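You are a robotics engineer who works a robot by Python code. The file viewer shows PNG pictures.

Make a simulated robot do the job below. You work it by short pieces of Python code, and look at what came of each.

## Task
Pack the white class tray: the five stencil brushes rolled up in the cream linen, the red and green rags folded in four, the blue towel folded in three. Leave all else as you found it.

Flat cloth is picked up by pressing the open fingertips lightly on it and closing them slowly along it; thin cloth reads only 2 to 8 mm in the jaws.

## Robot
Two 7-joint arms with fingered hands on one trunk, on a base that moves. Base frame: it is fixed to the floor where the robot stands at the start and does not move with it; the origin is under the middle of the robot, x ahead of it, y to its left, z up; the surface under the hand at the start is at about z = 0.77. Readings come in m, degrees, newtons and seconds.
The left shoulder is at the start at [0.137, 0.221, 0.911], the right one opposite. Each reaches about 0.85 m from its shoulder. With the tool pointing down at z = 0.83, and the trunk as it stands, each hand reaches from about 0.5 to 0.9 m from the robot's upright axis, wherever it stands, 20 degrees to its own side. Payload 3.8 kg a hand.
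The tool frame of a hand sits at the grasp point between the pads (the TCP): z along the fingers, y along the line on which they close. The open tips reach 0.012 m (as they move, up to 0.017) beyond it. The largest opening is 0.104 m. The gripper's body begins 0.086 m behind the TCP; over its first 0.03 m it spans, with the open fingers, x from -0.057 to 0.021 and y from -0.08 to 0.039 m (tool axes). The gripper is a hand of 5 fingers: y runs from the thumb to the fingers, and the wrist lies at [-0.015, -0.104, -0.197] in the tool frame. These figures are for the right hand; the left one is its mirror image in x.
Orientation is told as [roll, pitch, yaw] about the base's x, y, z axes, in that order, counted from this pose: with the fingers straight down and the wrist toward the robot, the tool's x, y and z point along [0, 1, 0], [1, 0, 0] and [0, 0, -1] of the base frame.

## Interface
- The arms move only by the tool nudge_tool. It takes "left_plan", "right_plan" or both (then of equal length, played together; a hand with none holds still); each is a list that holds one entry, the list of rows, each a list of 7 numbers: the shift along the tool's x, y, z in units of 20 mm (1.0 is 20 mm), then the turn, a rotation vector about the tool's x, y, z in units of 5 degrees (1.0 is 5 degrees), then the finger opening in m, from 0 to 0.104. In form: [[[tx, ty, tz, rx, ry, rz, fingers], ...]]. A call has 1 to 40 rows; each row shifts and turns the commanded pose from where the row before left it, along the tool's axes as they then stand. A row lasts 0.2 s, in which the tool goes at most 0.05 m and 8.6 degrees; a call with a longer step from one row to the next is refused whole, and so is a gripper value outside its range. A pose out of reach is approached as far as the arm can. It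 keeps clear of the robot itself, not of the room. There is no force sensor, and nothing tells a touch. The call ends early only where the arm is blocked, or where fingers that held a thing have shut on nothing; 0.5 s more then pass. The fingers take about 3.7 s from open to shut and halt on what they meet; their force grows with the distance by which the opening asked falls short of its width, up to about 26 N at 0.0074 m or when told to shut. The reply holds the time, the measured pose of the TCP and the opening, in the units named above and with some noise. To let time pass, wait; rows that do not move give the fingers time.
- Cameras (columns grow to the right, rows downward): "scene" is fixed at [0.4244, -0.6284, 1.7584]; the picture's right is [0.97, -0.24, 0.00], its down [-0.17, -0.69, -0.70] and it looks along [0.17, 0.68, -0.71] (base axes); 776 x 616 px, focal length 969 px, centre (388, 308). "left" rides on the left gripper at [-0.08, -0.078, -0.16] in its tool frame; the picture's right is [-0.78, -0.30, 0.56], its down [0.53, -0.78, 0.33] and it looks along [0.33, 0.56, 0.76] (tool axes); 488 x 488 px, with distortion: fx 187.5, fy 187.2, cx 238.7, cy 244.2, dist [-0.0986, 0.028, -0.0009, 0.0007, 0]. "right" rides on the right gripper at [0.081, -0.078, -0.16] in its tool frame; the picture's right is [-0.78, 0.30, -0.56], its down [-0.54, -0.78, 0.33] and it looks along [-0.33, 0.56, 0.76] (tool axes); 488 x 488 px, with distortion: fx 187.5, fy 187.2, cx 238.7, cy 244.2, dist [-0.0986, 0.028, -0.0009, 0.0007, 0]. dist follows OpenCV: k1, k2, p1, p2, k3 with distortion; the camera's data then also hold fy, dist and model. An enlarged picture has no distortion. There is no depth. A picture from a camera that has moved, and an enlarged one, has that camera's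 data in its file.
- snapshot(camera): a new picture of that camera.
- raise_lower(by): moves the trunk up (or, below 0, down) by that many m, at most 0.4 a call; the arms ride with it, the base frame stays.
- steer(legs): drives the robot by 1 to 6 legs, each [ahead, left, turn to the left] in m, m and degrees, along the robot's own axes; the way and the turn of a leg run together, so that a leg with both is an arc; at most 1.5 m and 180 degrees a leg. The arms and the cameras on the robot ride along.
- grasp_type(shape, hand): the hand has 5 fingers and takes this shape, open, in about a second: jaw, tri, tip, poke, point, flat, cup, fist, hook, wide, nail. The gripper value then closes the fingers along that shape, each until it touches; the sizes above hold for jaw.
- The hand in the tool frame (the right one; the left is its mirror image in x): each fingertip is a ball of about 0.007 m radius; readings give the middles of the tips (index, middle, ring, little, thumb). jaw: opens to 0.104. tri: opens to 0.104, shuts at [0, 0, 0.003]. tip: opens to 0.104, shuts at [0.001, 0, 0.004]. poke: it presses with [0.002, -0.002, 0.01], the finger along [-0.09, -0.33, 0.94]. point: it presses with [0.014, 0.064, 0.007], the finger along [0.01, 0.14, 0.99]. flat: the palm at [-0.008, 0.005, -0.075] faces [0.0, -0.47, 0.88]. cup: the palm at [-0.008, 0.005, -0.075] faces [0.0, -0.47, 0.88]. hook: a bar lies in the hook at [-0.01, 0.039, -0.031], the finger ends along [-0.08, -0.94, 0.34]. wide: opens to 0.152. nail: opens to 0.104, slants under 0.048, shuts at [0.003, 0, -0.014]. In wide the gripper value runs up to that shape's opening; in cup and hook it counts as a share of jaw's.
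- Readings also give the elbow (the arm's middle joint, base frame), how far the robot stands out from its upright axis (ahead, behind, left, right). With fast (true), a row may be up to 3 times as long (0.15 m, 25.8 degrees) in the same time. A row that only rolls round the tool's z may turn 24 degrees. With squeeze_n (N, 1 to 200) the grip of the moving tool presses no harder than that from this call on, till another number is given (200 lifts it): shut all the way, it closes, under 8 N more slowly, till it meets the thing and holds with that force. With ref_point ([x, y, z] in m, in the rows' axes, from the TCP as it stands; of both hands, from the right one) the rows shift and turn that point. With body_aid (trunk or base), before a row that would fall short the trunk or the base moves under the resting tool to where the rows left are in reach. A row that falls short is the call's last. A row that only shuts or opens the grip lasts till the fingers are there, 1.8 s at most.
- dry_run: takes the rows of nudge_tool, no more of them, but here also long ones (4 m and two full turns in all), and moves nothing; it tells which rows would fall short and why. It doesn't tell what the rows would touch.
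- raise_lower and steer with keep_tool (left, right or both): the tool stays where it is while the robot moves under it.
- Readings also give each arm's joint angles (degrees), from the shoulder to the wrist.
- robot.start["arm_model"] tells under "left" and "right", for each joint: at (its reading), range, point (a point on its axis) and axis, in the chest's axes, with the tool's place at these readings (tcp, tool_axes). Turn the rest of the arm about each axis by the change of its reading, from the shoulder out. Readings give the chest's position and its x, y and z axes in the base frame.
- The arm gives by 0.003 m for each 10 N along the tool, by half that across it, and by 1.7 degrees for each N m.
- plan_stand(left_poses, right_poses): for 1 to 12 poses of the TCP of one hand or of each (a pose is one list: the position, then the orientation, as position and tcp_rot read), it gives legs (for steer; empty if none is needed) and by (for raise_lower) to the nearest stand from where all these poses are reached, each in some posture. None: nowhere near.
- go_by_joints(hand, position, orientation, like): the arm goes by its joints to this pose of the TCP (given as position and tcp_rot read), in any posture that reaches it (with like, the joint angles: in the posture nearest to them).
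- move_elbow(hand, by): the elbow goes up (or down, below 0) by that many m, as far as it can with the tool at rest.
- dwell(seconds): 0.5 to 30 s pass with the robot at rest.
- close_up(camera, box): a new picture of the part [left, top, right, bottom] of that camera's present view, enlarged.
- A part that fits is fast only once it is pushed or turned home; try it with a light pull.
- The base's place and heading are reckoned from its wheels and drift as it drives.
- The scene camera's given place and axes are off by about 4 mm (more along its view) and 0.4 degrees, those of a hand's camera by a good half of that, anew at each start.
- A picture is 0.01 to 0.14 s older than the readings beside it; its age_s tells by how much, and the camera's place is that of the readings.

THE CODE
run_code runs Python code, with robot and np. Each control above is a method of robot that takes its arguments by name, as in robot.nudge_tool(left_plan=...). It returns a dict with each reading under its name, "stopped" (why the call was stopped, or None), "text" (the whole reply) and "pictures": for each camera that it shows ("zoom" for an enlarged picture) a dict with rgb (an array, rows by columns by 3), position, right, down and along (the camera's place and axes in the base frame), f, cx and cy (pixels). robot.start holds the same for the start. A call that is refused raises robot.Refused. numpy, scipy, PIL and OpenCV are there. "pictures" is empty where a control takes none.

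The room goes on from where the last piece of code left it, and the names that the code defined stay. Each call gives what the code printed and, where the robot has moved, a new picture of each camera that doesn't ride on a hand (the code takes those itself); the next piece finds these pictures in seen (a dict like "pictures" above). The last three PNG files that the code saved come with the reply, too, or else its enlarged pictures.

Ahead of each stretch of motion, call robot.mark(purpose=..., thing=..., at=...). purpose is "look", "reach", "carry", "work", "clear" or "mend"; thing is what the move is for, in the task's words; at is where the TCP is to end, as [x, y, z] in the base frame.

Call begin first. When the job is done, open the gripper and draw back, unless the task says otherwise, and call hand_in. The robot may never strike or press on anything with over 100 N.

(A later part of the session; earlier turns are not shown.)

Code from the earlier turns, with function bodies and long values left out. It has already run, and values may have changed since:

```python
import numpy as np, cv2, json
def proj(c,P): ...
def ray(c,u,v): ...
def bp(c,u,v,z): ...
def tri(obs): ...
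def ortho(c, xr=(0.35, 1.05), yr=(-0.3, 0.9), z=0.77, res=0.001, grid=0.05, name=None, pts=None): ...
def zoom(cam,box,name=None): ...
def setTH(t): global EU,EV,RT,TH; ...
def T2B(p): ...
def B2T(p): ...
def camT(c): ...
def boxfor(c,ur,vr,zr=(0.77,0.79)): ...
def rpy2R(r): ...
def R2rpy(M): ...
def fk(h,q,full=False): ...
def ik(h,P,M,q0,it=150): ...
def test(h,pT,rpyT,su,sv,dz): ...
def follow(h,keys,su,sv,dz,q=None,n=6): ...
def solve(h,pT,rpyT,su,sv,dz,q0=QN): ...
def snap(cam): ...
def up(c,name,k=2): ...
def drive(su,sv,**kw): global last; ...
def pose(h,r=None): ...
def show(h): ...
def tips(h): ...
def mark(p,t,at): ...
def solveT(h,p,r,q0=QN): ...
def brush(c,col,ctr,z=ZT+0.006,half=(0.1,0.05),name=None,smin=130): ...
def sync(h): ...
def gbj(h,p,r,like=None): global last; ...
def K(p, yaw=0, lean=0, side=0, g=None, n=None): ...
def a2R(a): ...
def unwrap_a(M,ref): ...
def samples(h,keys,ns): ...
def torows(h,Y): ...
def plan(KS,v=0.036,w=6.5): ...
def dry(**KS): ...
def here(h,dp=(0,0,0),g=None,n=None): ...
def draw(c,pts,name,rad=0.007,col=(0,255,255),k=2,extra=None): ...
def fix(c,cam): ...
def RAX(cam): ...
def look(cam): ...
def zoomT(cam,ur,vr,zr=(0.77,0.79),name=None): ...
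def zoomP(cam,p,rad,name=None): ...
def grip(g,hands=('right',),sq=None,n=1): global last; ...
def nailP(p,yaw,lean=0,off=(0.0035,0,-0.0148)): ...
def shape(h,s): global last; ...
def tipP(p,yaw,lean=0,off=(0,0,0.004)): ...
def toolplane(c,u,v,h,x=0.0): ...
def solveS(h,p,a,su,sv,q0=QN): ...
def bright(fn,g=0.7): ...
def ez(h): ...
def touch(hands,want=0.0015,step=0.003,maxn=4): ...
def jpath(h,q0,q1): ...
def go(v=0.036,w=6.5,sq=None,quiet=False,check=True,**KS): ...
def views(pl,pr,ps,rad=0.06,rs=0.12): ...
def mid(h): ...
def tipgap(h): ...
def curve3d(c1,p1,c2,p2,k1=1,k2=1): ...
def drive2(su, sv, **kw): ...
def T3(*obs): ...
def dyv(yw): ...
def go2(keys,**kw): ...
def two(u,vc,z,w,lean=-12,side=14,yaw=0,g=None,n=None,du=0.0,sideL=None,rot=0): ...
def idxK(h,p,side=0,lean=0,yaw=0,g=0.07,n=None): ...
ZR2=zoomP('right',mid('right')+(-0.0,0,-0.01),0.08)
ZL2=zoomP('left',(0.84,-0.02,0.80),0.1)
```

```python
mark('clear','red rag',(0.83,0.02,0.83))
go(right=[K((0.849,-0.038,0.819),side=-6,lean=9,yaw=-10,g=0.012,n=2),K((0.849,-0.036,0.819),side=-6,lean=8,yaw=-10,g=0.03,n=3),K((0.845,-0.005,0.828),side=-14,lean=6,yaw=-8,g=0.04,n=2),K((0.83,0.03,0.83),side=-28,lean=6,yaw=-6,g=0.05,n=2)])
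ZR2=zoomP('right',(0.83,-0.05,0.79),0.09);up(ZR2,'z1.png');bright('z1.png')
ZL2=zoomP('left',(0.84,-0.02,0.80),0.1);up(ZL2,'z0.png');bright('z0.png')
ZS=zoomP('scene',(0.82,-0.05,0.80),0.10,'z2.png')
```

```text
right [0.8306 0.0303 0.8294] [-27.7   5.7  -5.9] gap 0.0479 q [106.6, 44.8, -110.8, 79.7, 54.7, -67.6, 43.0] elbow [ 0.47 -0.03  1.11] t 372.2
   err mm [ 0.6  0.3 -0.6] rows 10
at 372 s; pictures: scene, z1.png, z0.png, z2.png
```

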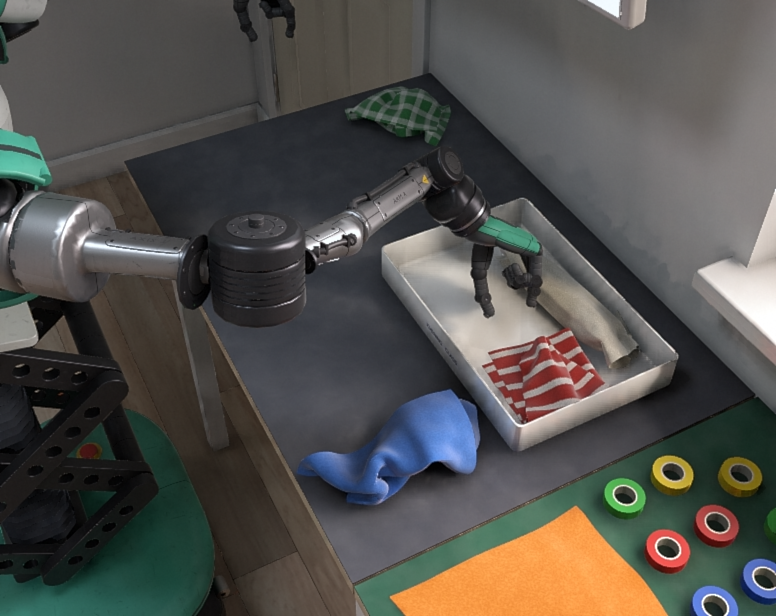

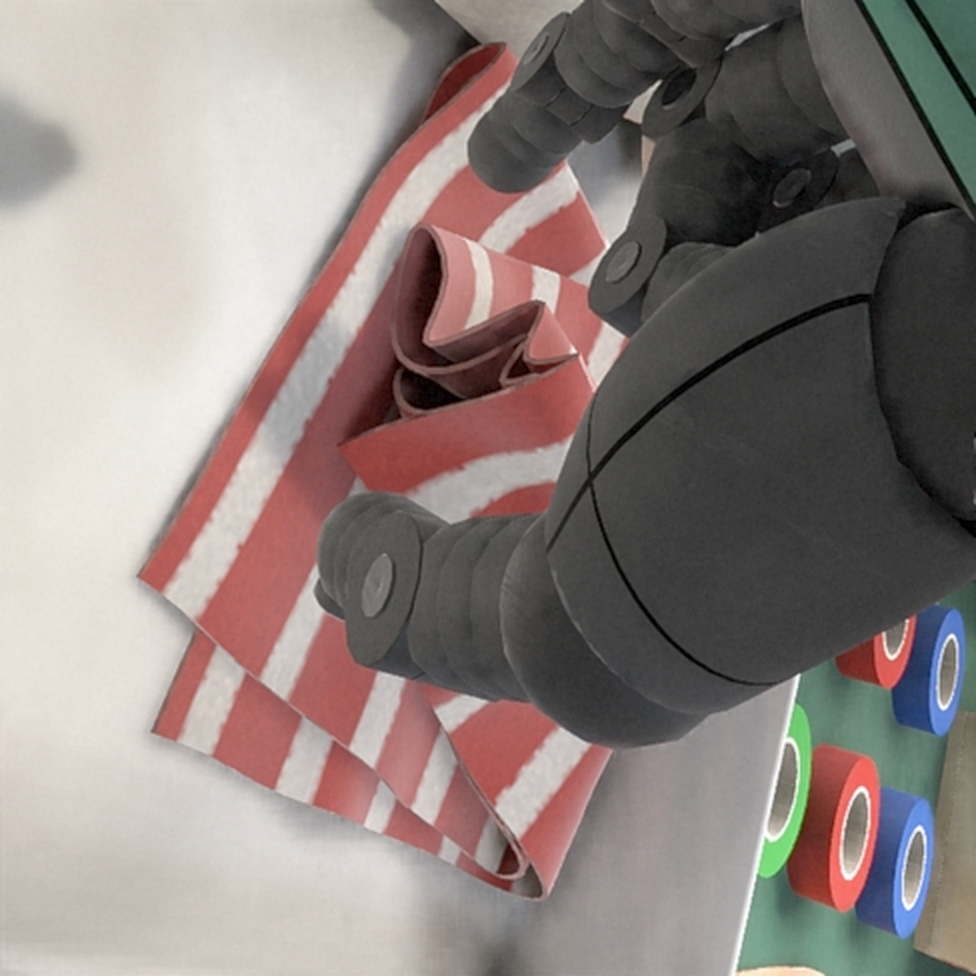

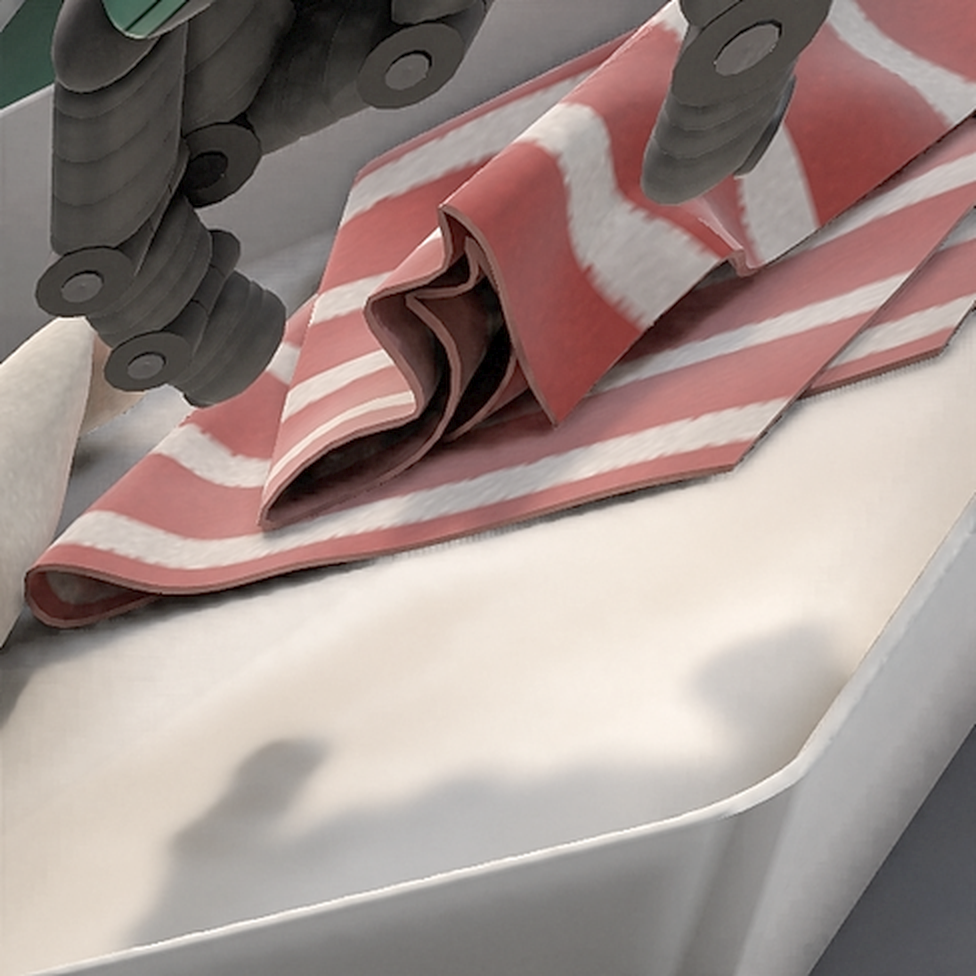

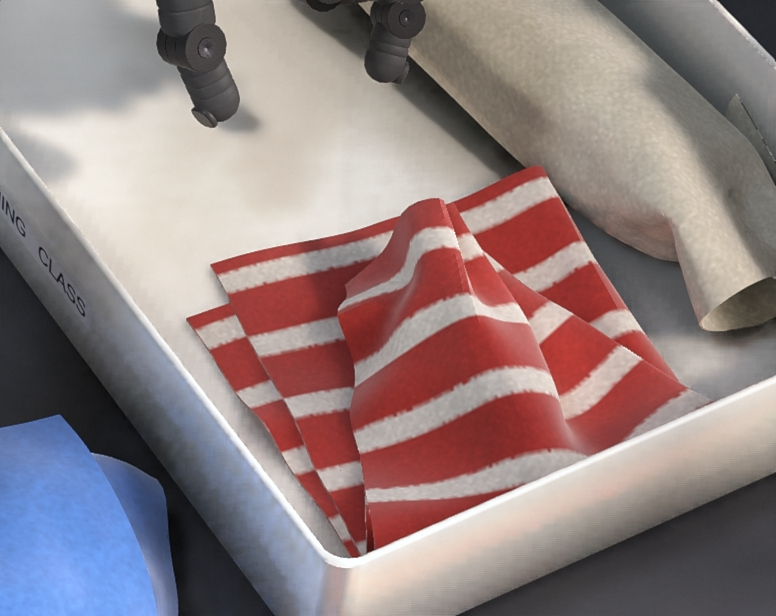

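```python
cc=bp(ZR2,137/2,575/2,0.774);print('c by right cam',cc)
oL=np.array([732,469])/2-proj(ZL2,cc)[0];oS=np.array([210,264])-proj(ZS,cc)[0];print(oL,oS)
t=tips('right');print('idx in L',(proj(ZL2,t[0])[0]+oL)*2,'thumb',(proj(ZL2,t[4])[0]+oL)*2)
def tl(l=None,r=None,s=None):
    a=[]
    if l:a.append((ZL2,l[0]-2*oL[0],l[1]-2*oL[1],2))
    if r:a.append((ZR2,*r,2))
    if s:a.append((ZS,s[0]-oS[0],s[1]-oS[1],1))
    return T3(*a)
print('chan',*tl((478,345),(425,393)))
print('d tip',*tl((450,440),(402,368)))
print('d side',*tl((513,352),(407,415)))
print('far in',*tl((458,385),(440,372)))
print('roof',*tl((445,296),(506,384)))
print('far corner',*tl((262,525),(422,226)))
print('a',*tl((555,426),(338,447)))
print('peak',*tl((443,207),(578,352),(440,200)))
print('far hem',*tl((35,568),(505,44),(541,167)))
```

```text
c by right cam [0.78792941 0.01190479 0.774     ]
[-19.25367908  -9.51678946] [10.44854712 -5.42430696]
idx in L [233.36595446 363.08136735] thumb [709.43017502 147.82215649]
chan [ 0.8324 -0.0092  0.7983] [0.0013 0.0013]
d tip [ 0.8405 -0.0294  0.7764] [0.0001 0.0001]
d side [ 0.8284 -0.0125  0.7939] [0.0007 0.0007]
far in [ 0.8412 -0.0298  0.7849] [0.0001 0.0001]
roof [ 0.8434 -0.0288  0.8003] [0.0022 0.0022]
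far corner [ 0.8653 -0.0176  0.7777] [0.0001 0.0001]
a [ 0.8214 -0.0189  0.7772] [0.0005 0.0005]
peak [ 0.8486 -0.0278  0.814 ] [0.0006 0.0006 0.0002]
far hem [ 0.9034 -0.0112  0.7864] [0.0007 0.0007 0.001 ]
at 372 s; pictures: none, as the robot has not moved
```

```python
def thK(h,p,side=0,lean=0,yaw=0,g=0.07,n=None):
    off=np.array([0,-(g/2+0.0075),0.003])
    return K(np.array(p)-a2R([side,lean,yaw])@off,yaw=yaw,lean=lean,side=side,g=g,n=n)
o=dict(side=-35,lean=-14,yaw=-2)
mark('mend','red rag',thK('right',(0.81,-0.038,0.785),g=0.056,**o)['p'])
go(right=[thK('right',(0.833,0.005,0.797),g=0.032,n=4,**o),thK('right',(0.838,-0.019,0.788),g=0.03,n=3,**o)])
print(tips('right')[[0,4]])
ZR3=zoomP('right',(0.84,-0.03,0.79),0.06);up(ZR3,'z1.png');bright('z1.png')
ZL3=zoomP('left',(0.84,-0.02,0.80),0.1);up(ZL3,'z0.png');bright('z0.png')
```

```text
right [ 0.859  -0.0179  0.7949] [-35.  -14.1  -2. ] gap 0.0299 q [101.0, 48.6, -116.9, 82.5, 22.6, -58.0, 65.7] elbow [ 0.46 -0.05  1.08] t 374.0
   err mm [-0.3  0.1 -0.9] rows 7
[[ 0.88054005 -0.02042253  0.7961721 ]
 [ 0.83672552 -0.01891951  0.78722122]]
at 374 s; pictures: scene, z1.png, z0.png
```

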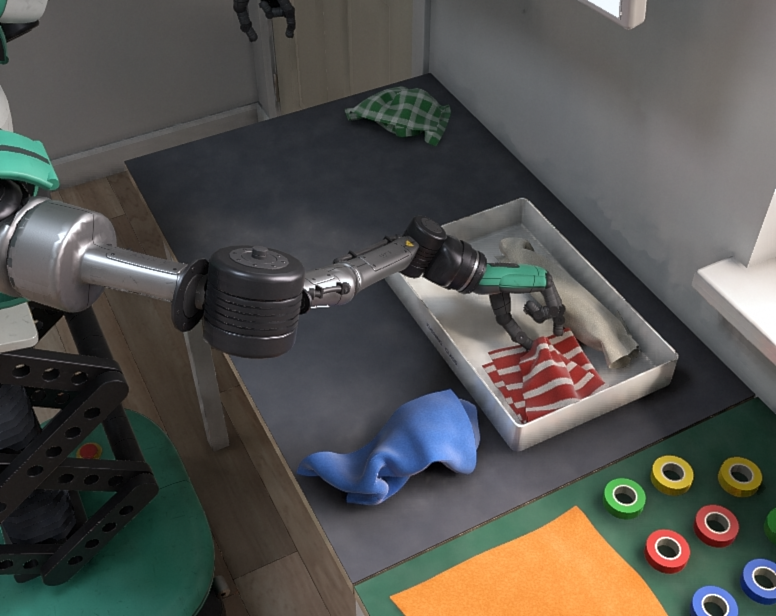

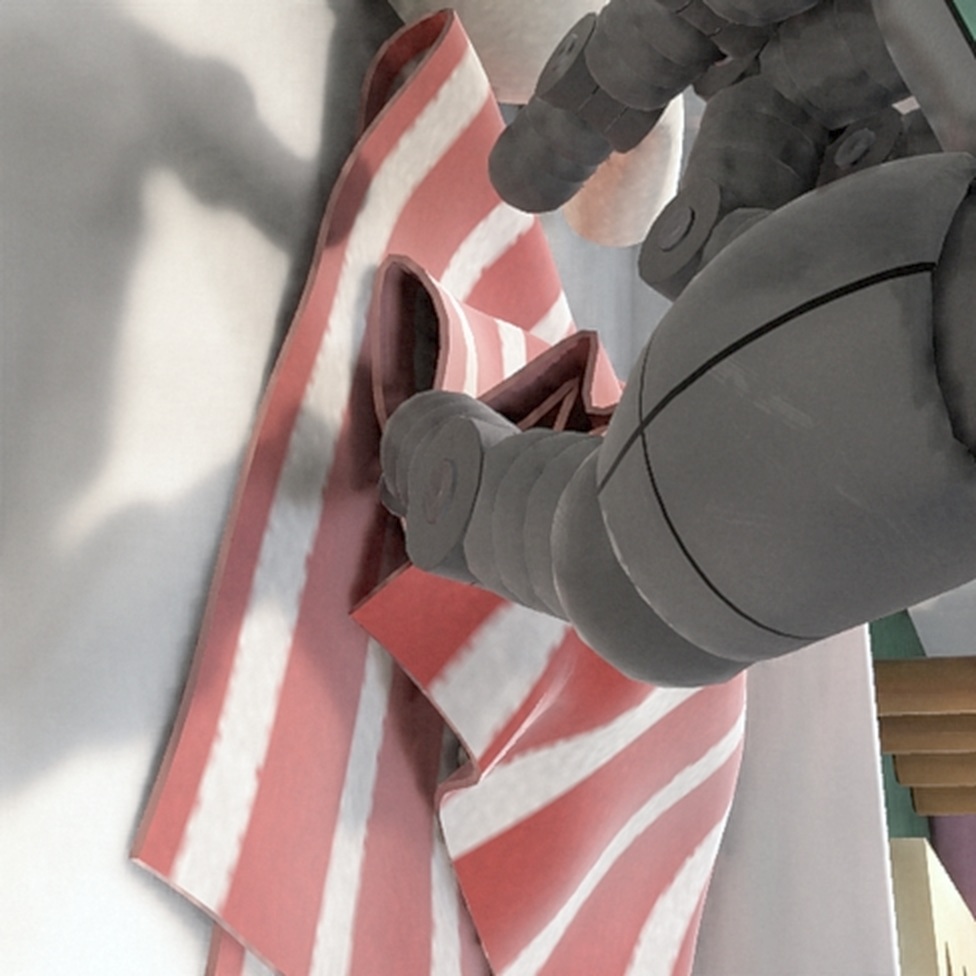

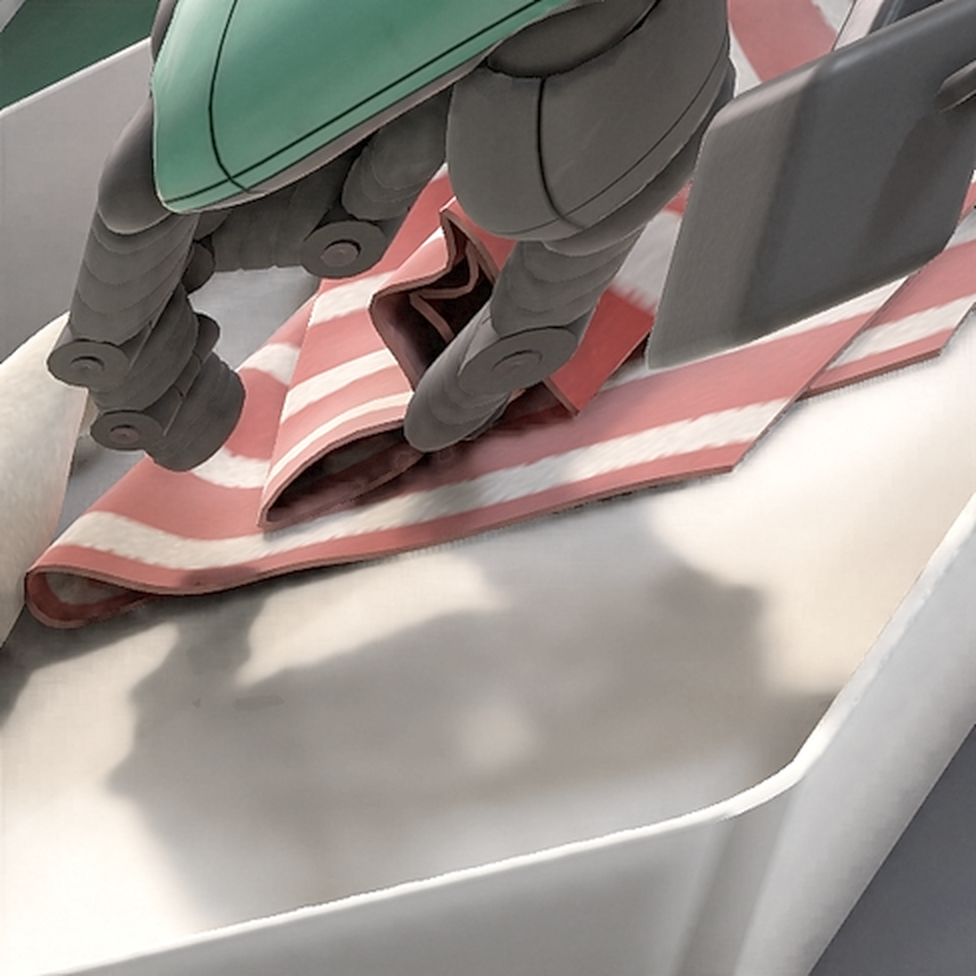

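```python
o=dict(side=-35,lean=-20,yaw=-10)
go(right=[thK('right',(0.839,-0.03,0.7865),g=0.034,n=2,side=-35,lean=-17,yaw=-6),thK('right',(0.852,-0.036,0.787),g=0.04,n=3,**o)])
print(tips('right')[[0,4]])
ZR3=zoomP('right',(0.84,-0.03,0.79),0.06);up(ZR3,'z1.png');bright('z1.png')
ZS=zoomP('scene',(0.84,-0.04,0.80),0.09,'z2.png')
ZL3=zoomP('left',(0.84,-0.02,0.80),0.1);up(ZL3,'z0.png');bright('z0.png')
```

```text
right [ 0.8765 -0.0386  0.7981] [-35.  -19.8  -9.8] gap 0.0388 q [98.5, 44.3, -116.5, 74.8, 19.9, -61.4, 73.6] elbow [ 0.47 -0.03  1.07] t 375.4
   err mm [-0.5  0.  -0.6] rows 5
[[ 0.90247839 -0.04530832  0.80404577]
 [ 0.85101205 -0.03573312  0.78648042]]
at 375 s; pictures: scene, z1.png, z2.png, z0.png
```

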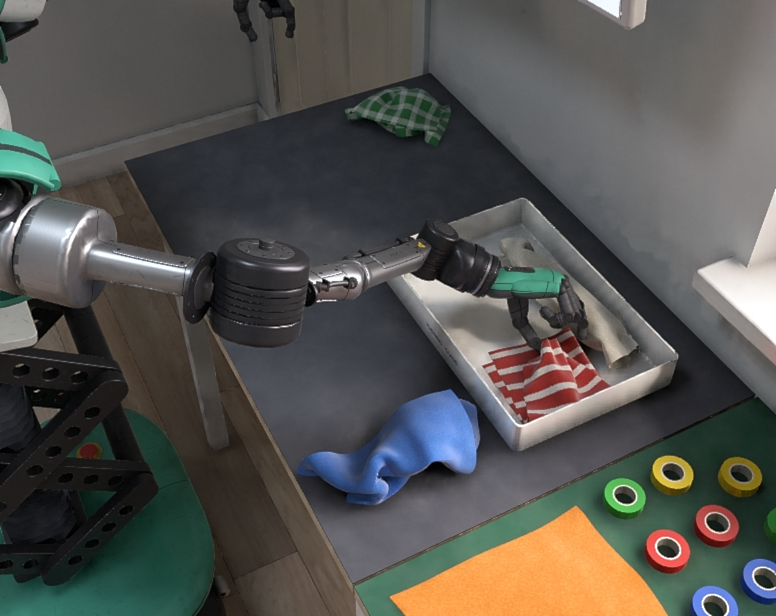

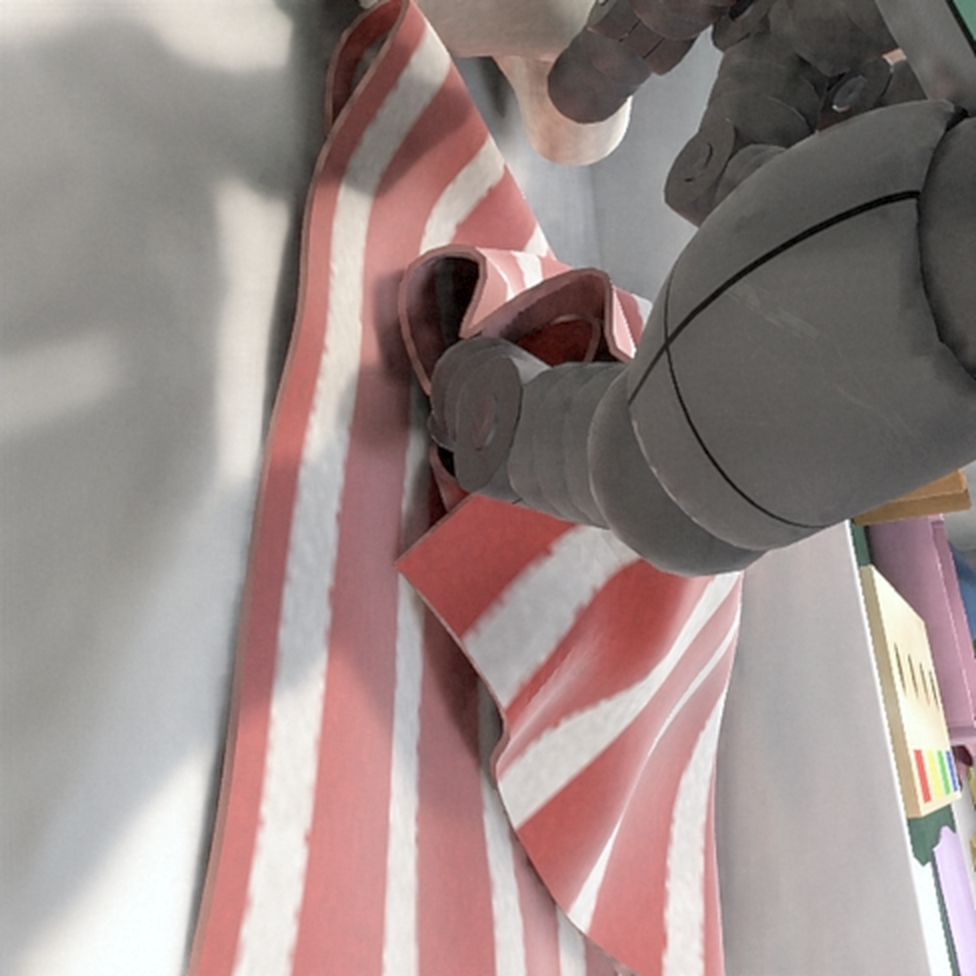

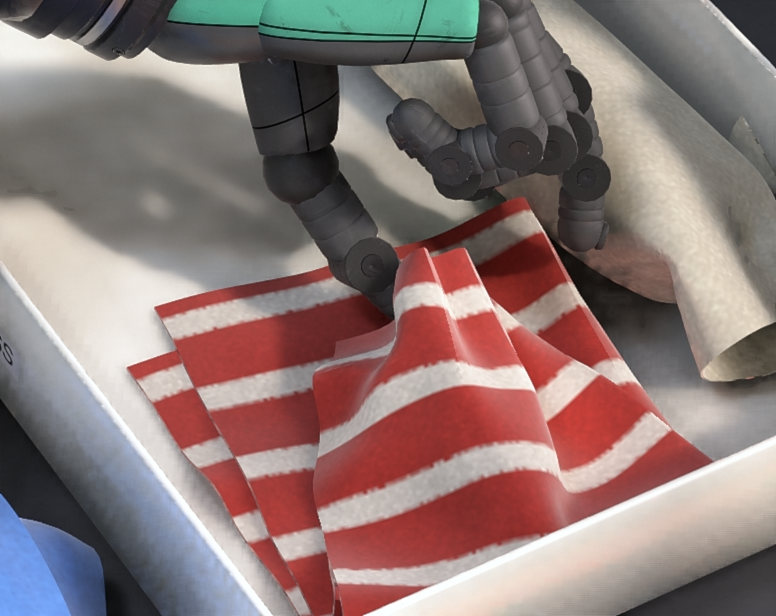

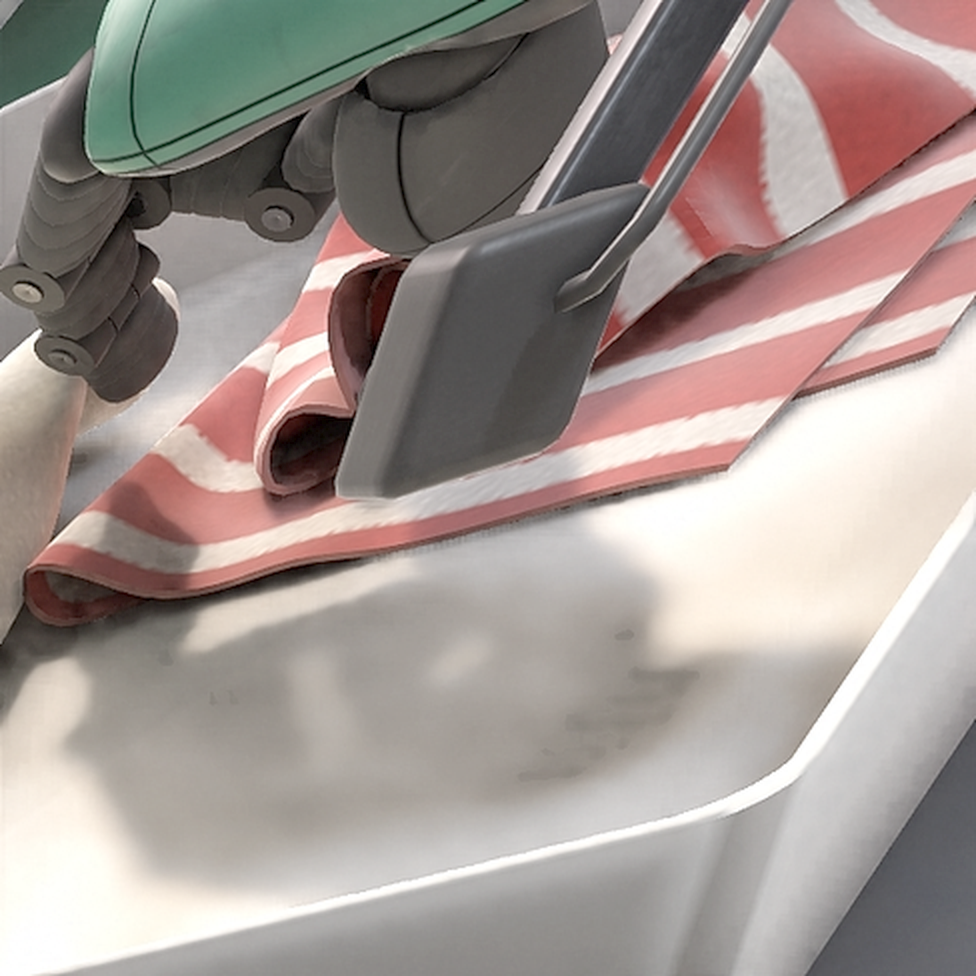

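```python
def camP(k,h='right'): return k['p']+a2R(k['a'])@np.array([0.081 if h=='right' else -0.081,-0.078,-0.16])
def wrP(k,h='right'): return k['p']+a2R(k['a'])@np.array([-0.015 if h=='right' else 0.015,-0.104,-0.197])
print(camP(here('right')),wrP(here('right')))
for s,l,y in [(-35,-20,-10),(-25,-25,-10),(-20,-30,-10),(-25,-25,-25)]:
    k=thK('right',(0.882,-0.036,0.79),g=0.045,side=s,lean=l,yaw=y);print(s,l,y,camP(k).round(3),'idx',(k['p']+a2R(k['a'])@np.array([0,0.03,0.004])).round(3))
```

```text
[0.80369852 0.13482698 0.85153959] [0.74091212 0.08759591 0.92287047]
-35 -20 -10 [0.836 0.134 0.855] idx [ 0.938 -0.046  0.81 ]
-25 -25 -10 [0.817 0.12  0.873] idx [ 0.936 -0.046  0.815]
-20 -30 -10 [0.802 0.112 0.875] idx [ 0.934 -0.045  0.819]
-25 -25 -25 [0.859 0.132 0.873] idx [ 0.931 -0.06   0.815]
at 375 s; pictures: none, as the robot has not moved
```

```python
go(right=[thK('right',(0.868,-0.037,0.787),g=0.05,n=3,side=-28,lean=-28,yaw=-10),thK('right',(0.886,-0.034,0.790),g=0.056,n=3,side=-22,lean=-32,yaw=-10)])
print(tips('right')[[0,4]])
ZR3=zoomP('right',(0.85,-0.03,0.79),0.07);up(ZR3,'z1.png');bright('z1.png')
ZS=zoomP('scene',(0.84,-0.04,0.80),0.09,'z2.png')
ZL3=zoomP('left',(0.84,-0.02,0.80),0.1);up(ZL3,'z0.png');bright('z0.png')
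```

```text
right [ 0.9141 -0.0385  0.8103] [-22. -32. -10.] gap 0.0554 q [94.8, 47.3, -112.3, 72.1, 5.2, -49.4, 91.3] elbow [ 0.46 -0.04  1.06] t 377.1
   err mm [-0.3 -0.6 -0.9] rows 6
[[ 0.94510562 -0.04578701  0.82566126]
 [ 0.88572776 -0.03482709  0.78887186]]
at 377 s; pictures: scene, z1.png, z2.png, z0.png
```

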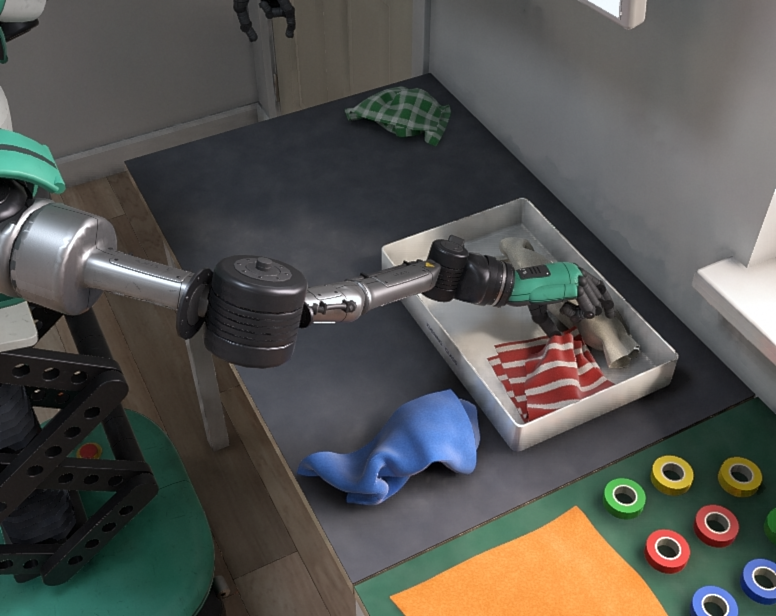

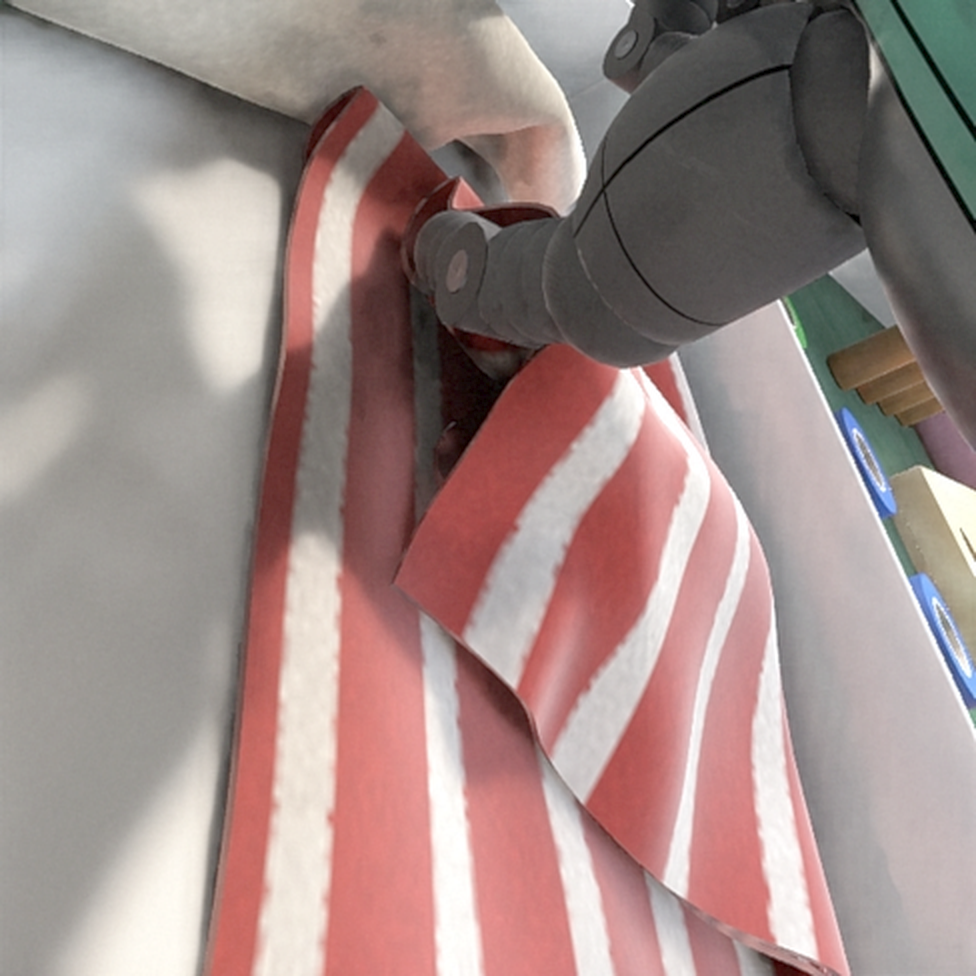

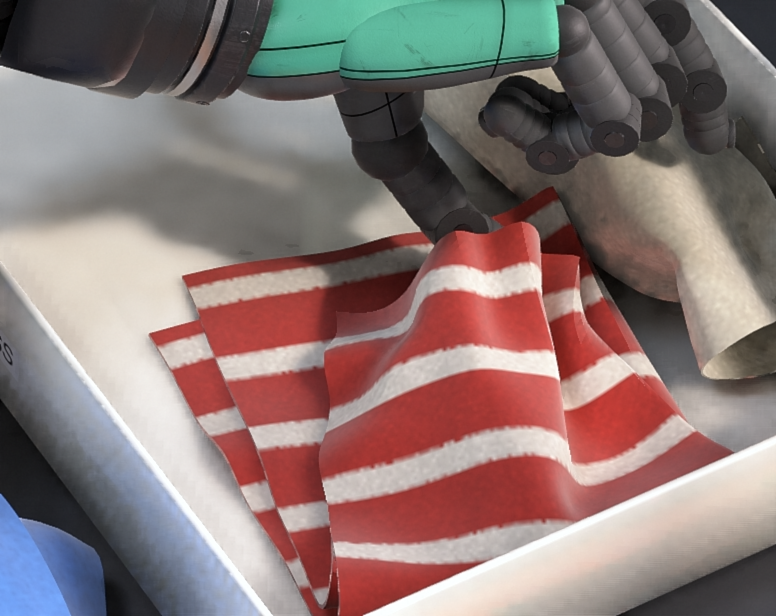

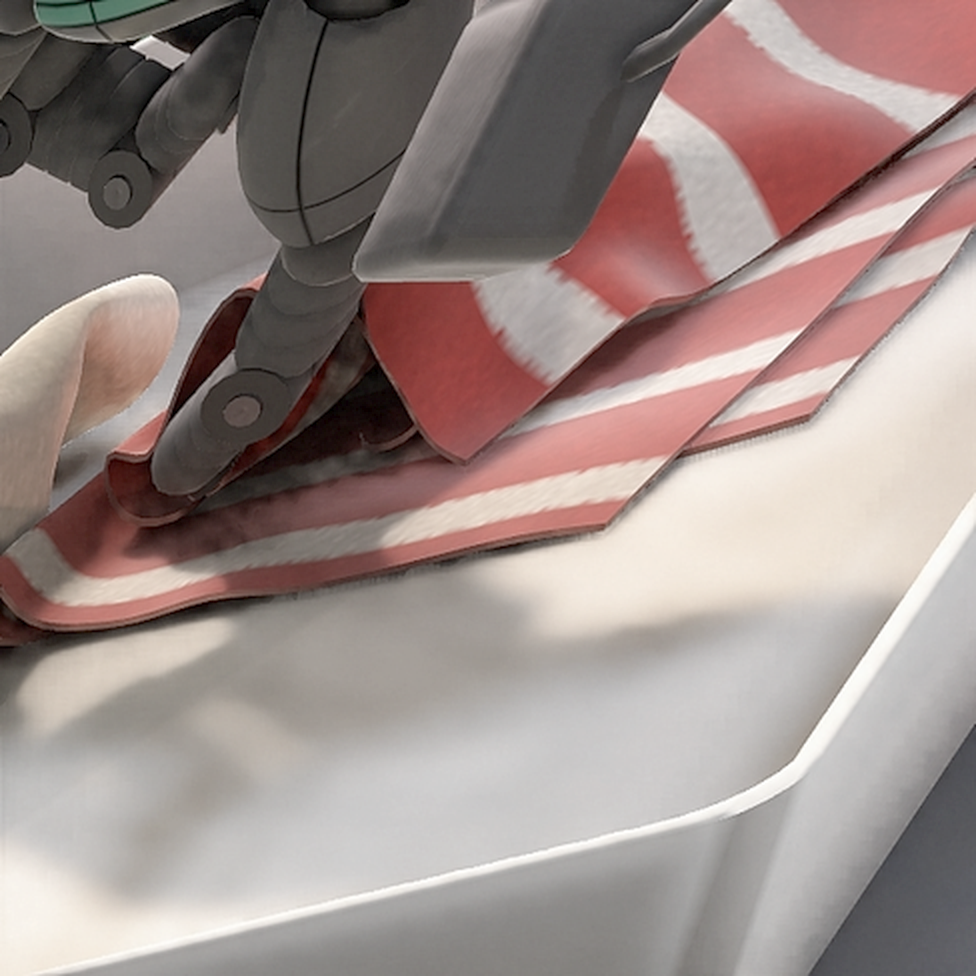

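```python
o=dict(side=-8,lean=-25,yaw=-72)
KK=[thK('right',(0.884,-0.014,0.792),g=0.056,n=2,side=-20,lean=-32,yaw=-16),thK('right',(0.866,-0.005,0.795),g=0.06,side=-14,lean=-28,yaw=-45),thK('right',(0.86,-0.012,0.788),g=0.06,**o)]
for k in KK+[thK('right',(0.775,-0.015,0.786),g=0.06,**o)]: print(solveT('right',k['p'],k['a']),camP(k).round(3),wrP(k).round(3))
go(right=KK)
print(tips('right')[[0,4]])
ZR3=zoomP('right',(0.84,-0.035,0.79),0.08);up(ZR3,'z1.png');bright('z1.png')
ZS=zoomP('scene',(0.84,-0.04,0.80),0.09,'z2.png')
ZL3=zoomP('left',(0.84,-0.02,0.80),0.1);up(ZL3,'z0.png');bright('z0.png')
```

```text
(array([ 61.,  42., -56.,  73., -10., -56.,  65.]), 0, 59, array([ 0.43, -0.02,  0.96])) [0.822 0.141 0.876] [0.745 0.082 0.919]
(array([ 69.,  32., -60.,  62.,  -6., -80.,  76.]), 0, 35, array([0.47, 0.02, 0.97])) [0.878 0.15  0.898] [0.783 0.126 0.938]
(array([ 77.,  21., -63.,  39.,  -0., -90.,  89.]), 0, 25, array([0.51, 0.07, 0.99])) [0.927 0.115 0.907] [0.828 0.13  0.941]
(array([  72.,   42.,  -72.,   77.,   11., -105.,   99.]), 0, 10, array([ 0.45, -0.02,  0.99])) [0.842 0.112 0.905] [0.743 0.127 0.939]
right [ 0.87   -0.0432  0.8055] [ -7.8 -25.  -72.3] gap 0.0598 q [89.9, 23.3, -100.5, 40.2, 32.7, -87.2, 100.6] elbow [0.52 0.07 1.04] t 379.7
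   err mm [-0.5 -0.2 -1. ] rows 11
[[ 0.87997383 -0.07688662  0.81767188]
 [ 0.85979034 -0.01227977  0.78748626]]
at 380 s; pictures: scene, z1.png, z2.png, z0.png
```

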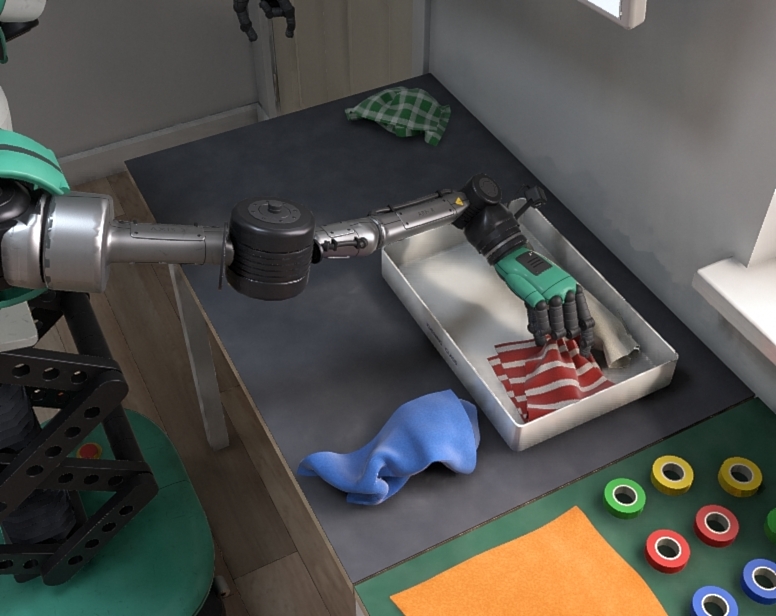

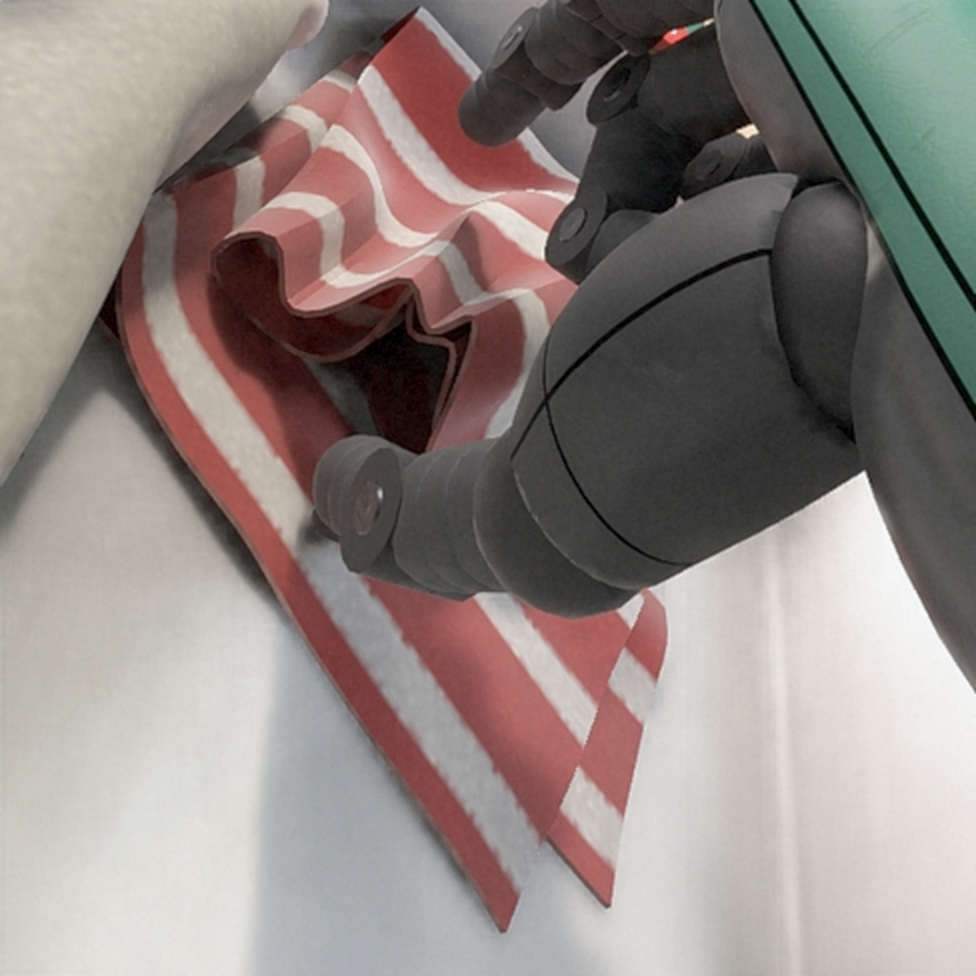

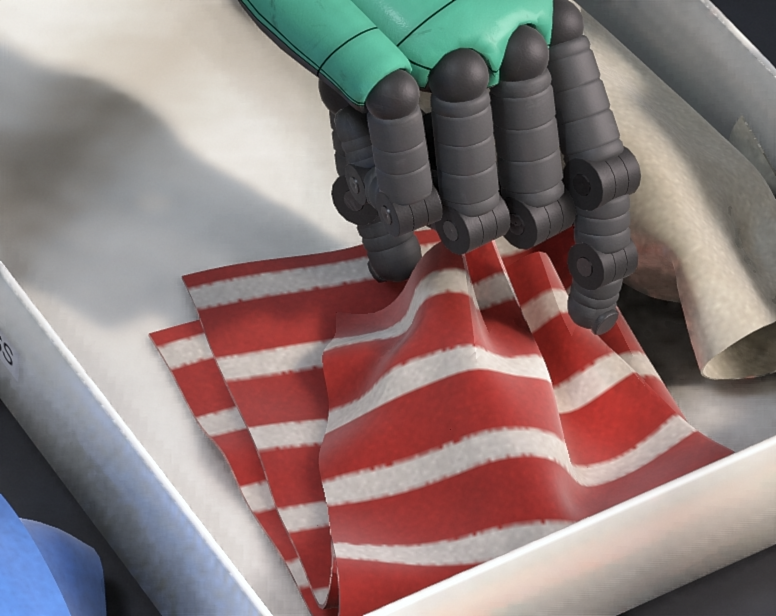

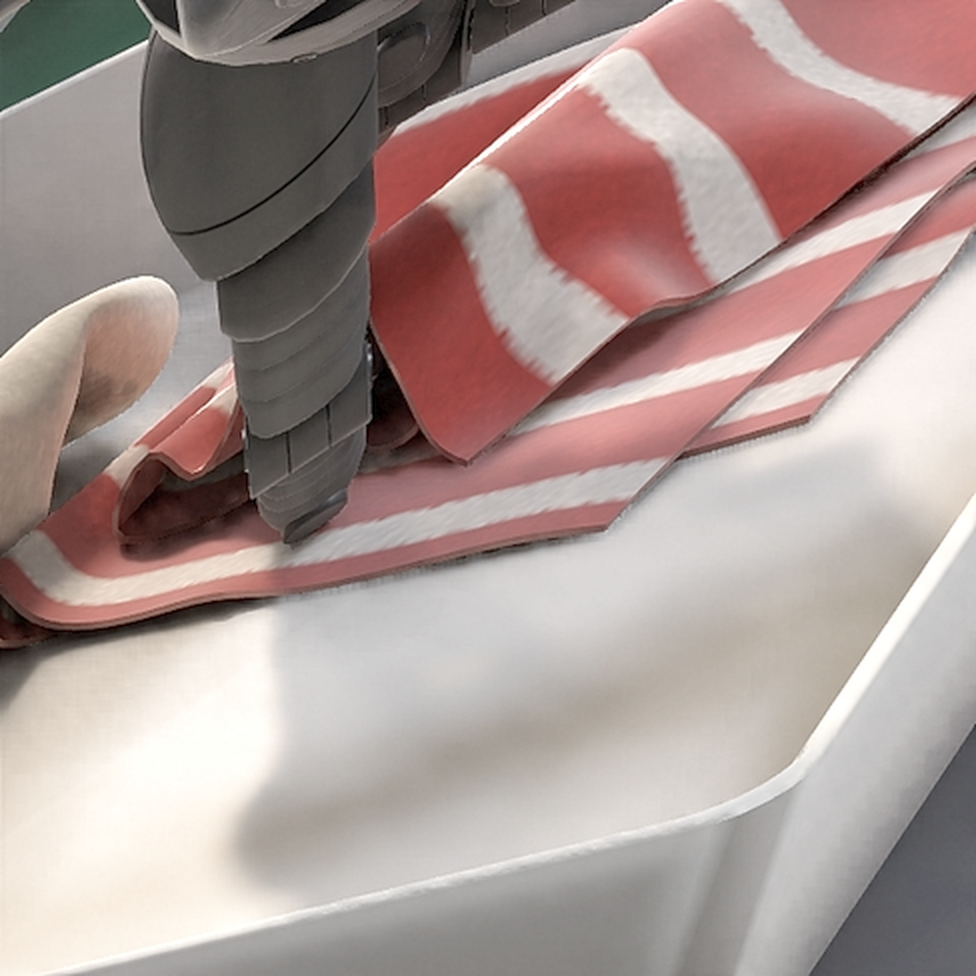

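```python
o=dict(side=-8,lean=-32,yaw=-78,g=0.045)
mark('mend','red rag',thK('right',(0.79,-0.012,0.785),**o)['p'])
go(right=[thK('right',(0.859,-0.03,0.786),n=2,**o),thK('right',(0.856,-0.05,0.785),n=2,**o),thK('right',(0.832,-0.04,0.785),n=3,**o),thK('right',(0.808,-0.026,0.785),n=3,**o)])
print(tips('right')[[0,4]])
ZR3=zoomP('right',(0.83,-0.035,0.79),0.09);up(ZR3,'z1.png');bright('z1.png')
ZS=zoomP('scene',(0.83,-0.04,0.80),0.09,'z2.png')
ZL3=zoomP('left',(0.84,-0.02,0.80),0.1);up(ZL3,'z0.png');bright('z0.png')
```

```text
right [ 0.8128 -0.0491  0.8036] [ -7.8 -31.8 -78.1] gap 0.0466 q [89.8, 31.9, -103.5, 59.2, 29.8, -101.7, 112.0] elbow [0.5  0.02 1.04] t 382.1
   err mm [-0.5  0.2  0.2] rows 10
[[ 0.81764242 -0.076075    0.8165604 ]
 [ 0.80654906 -0.02511508  0.78510435]]
at 382 s; pictures: scene, z1.png, z2.png, z0.png
```

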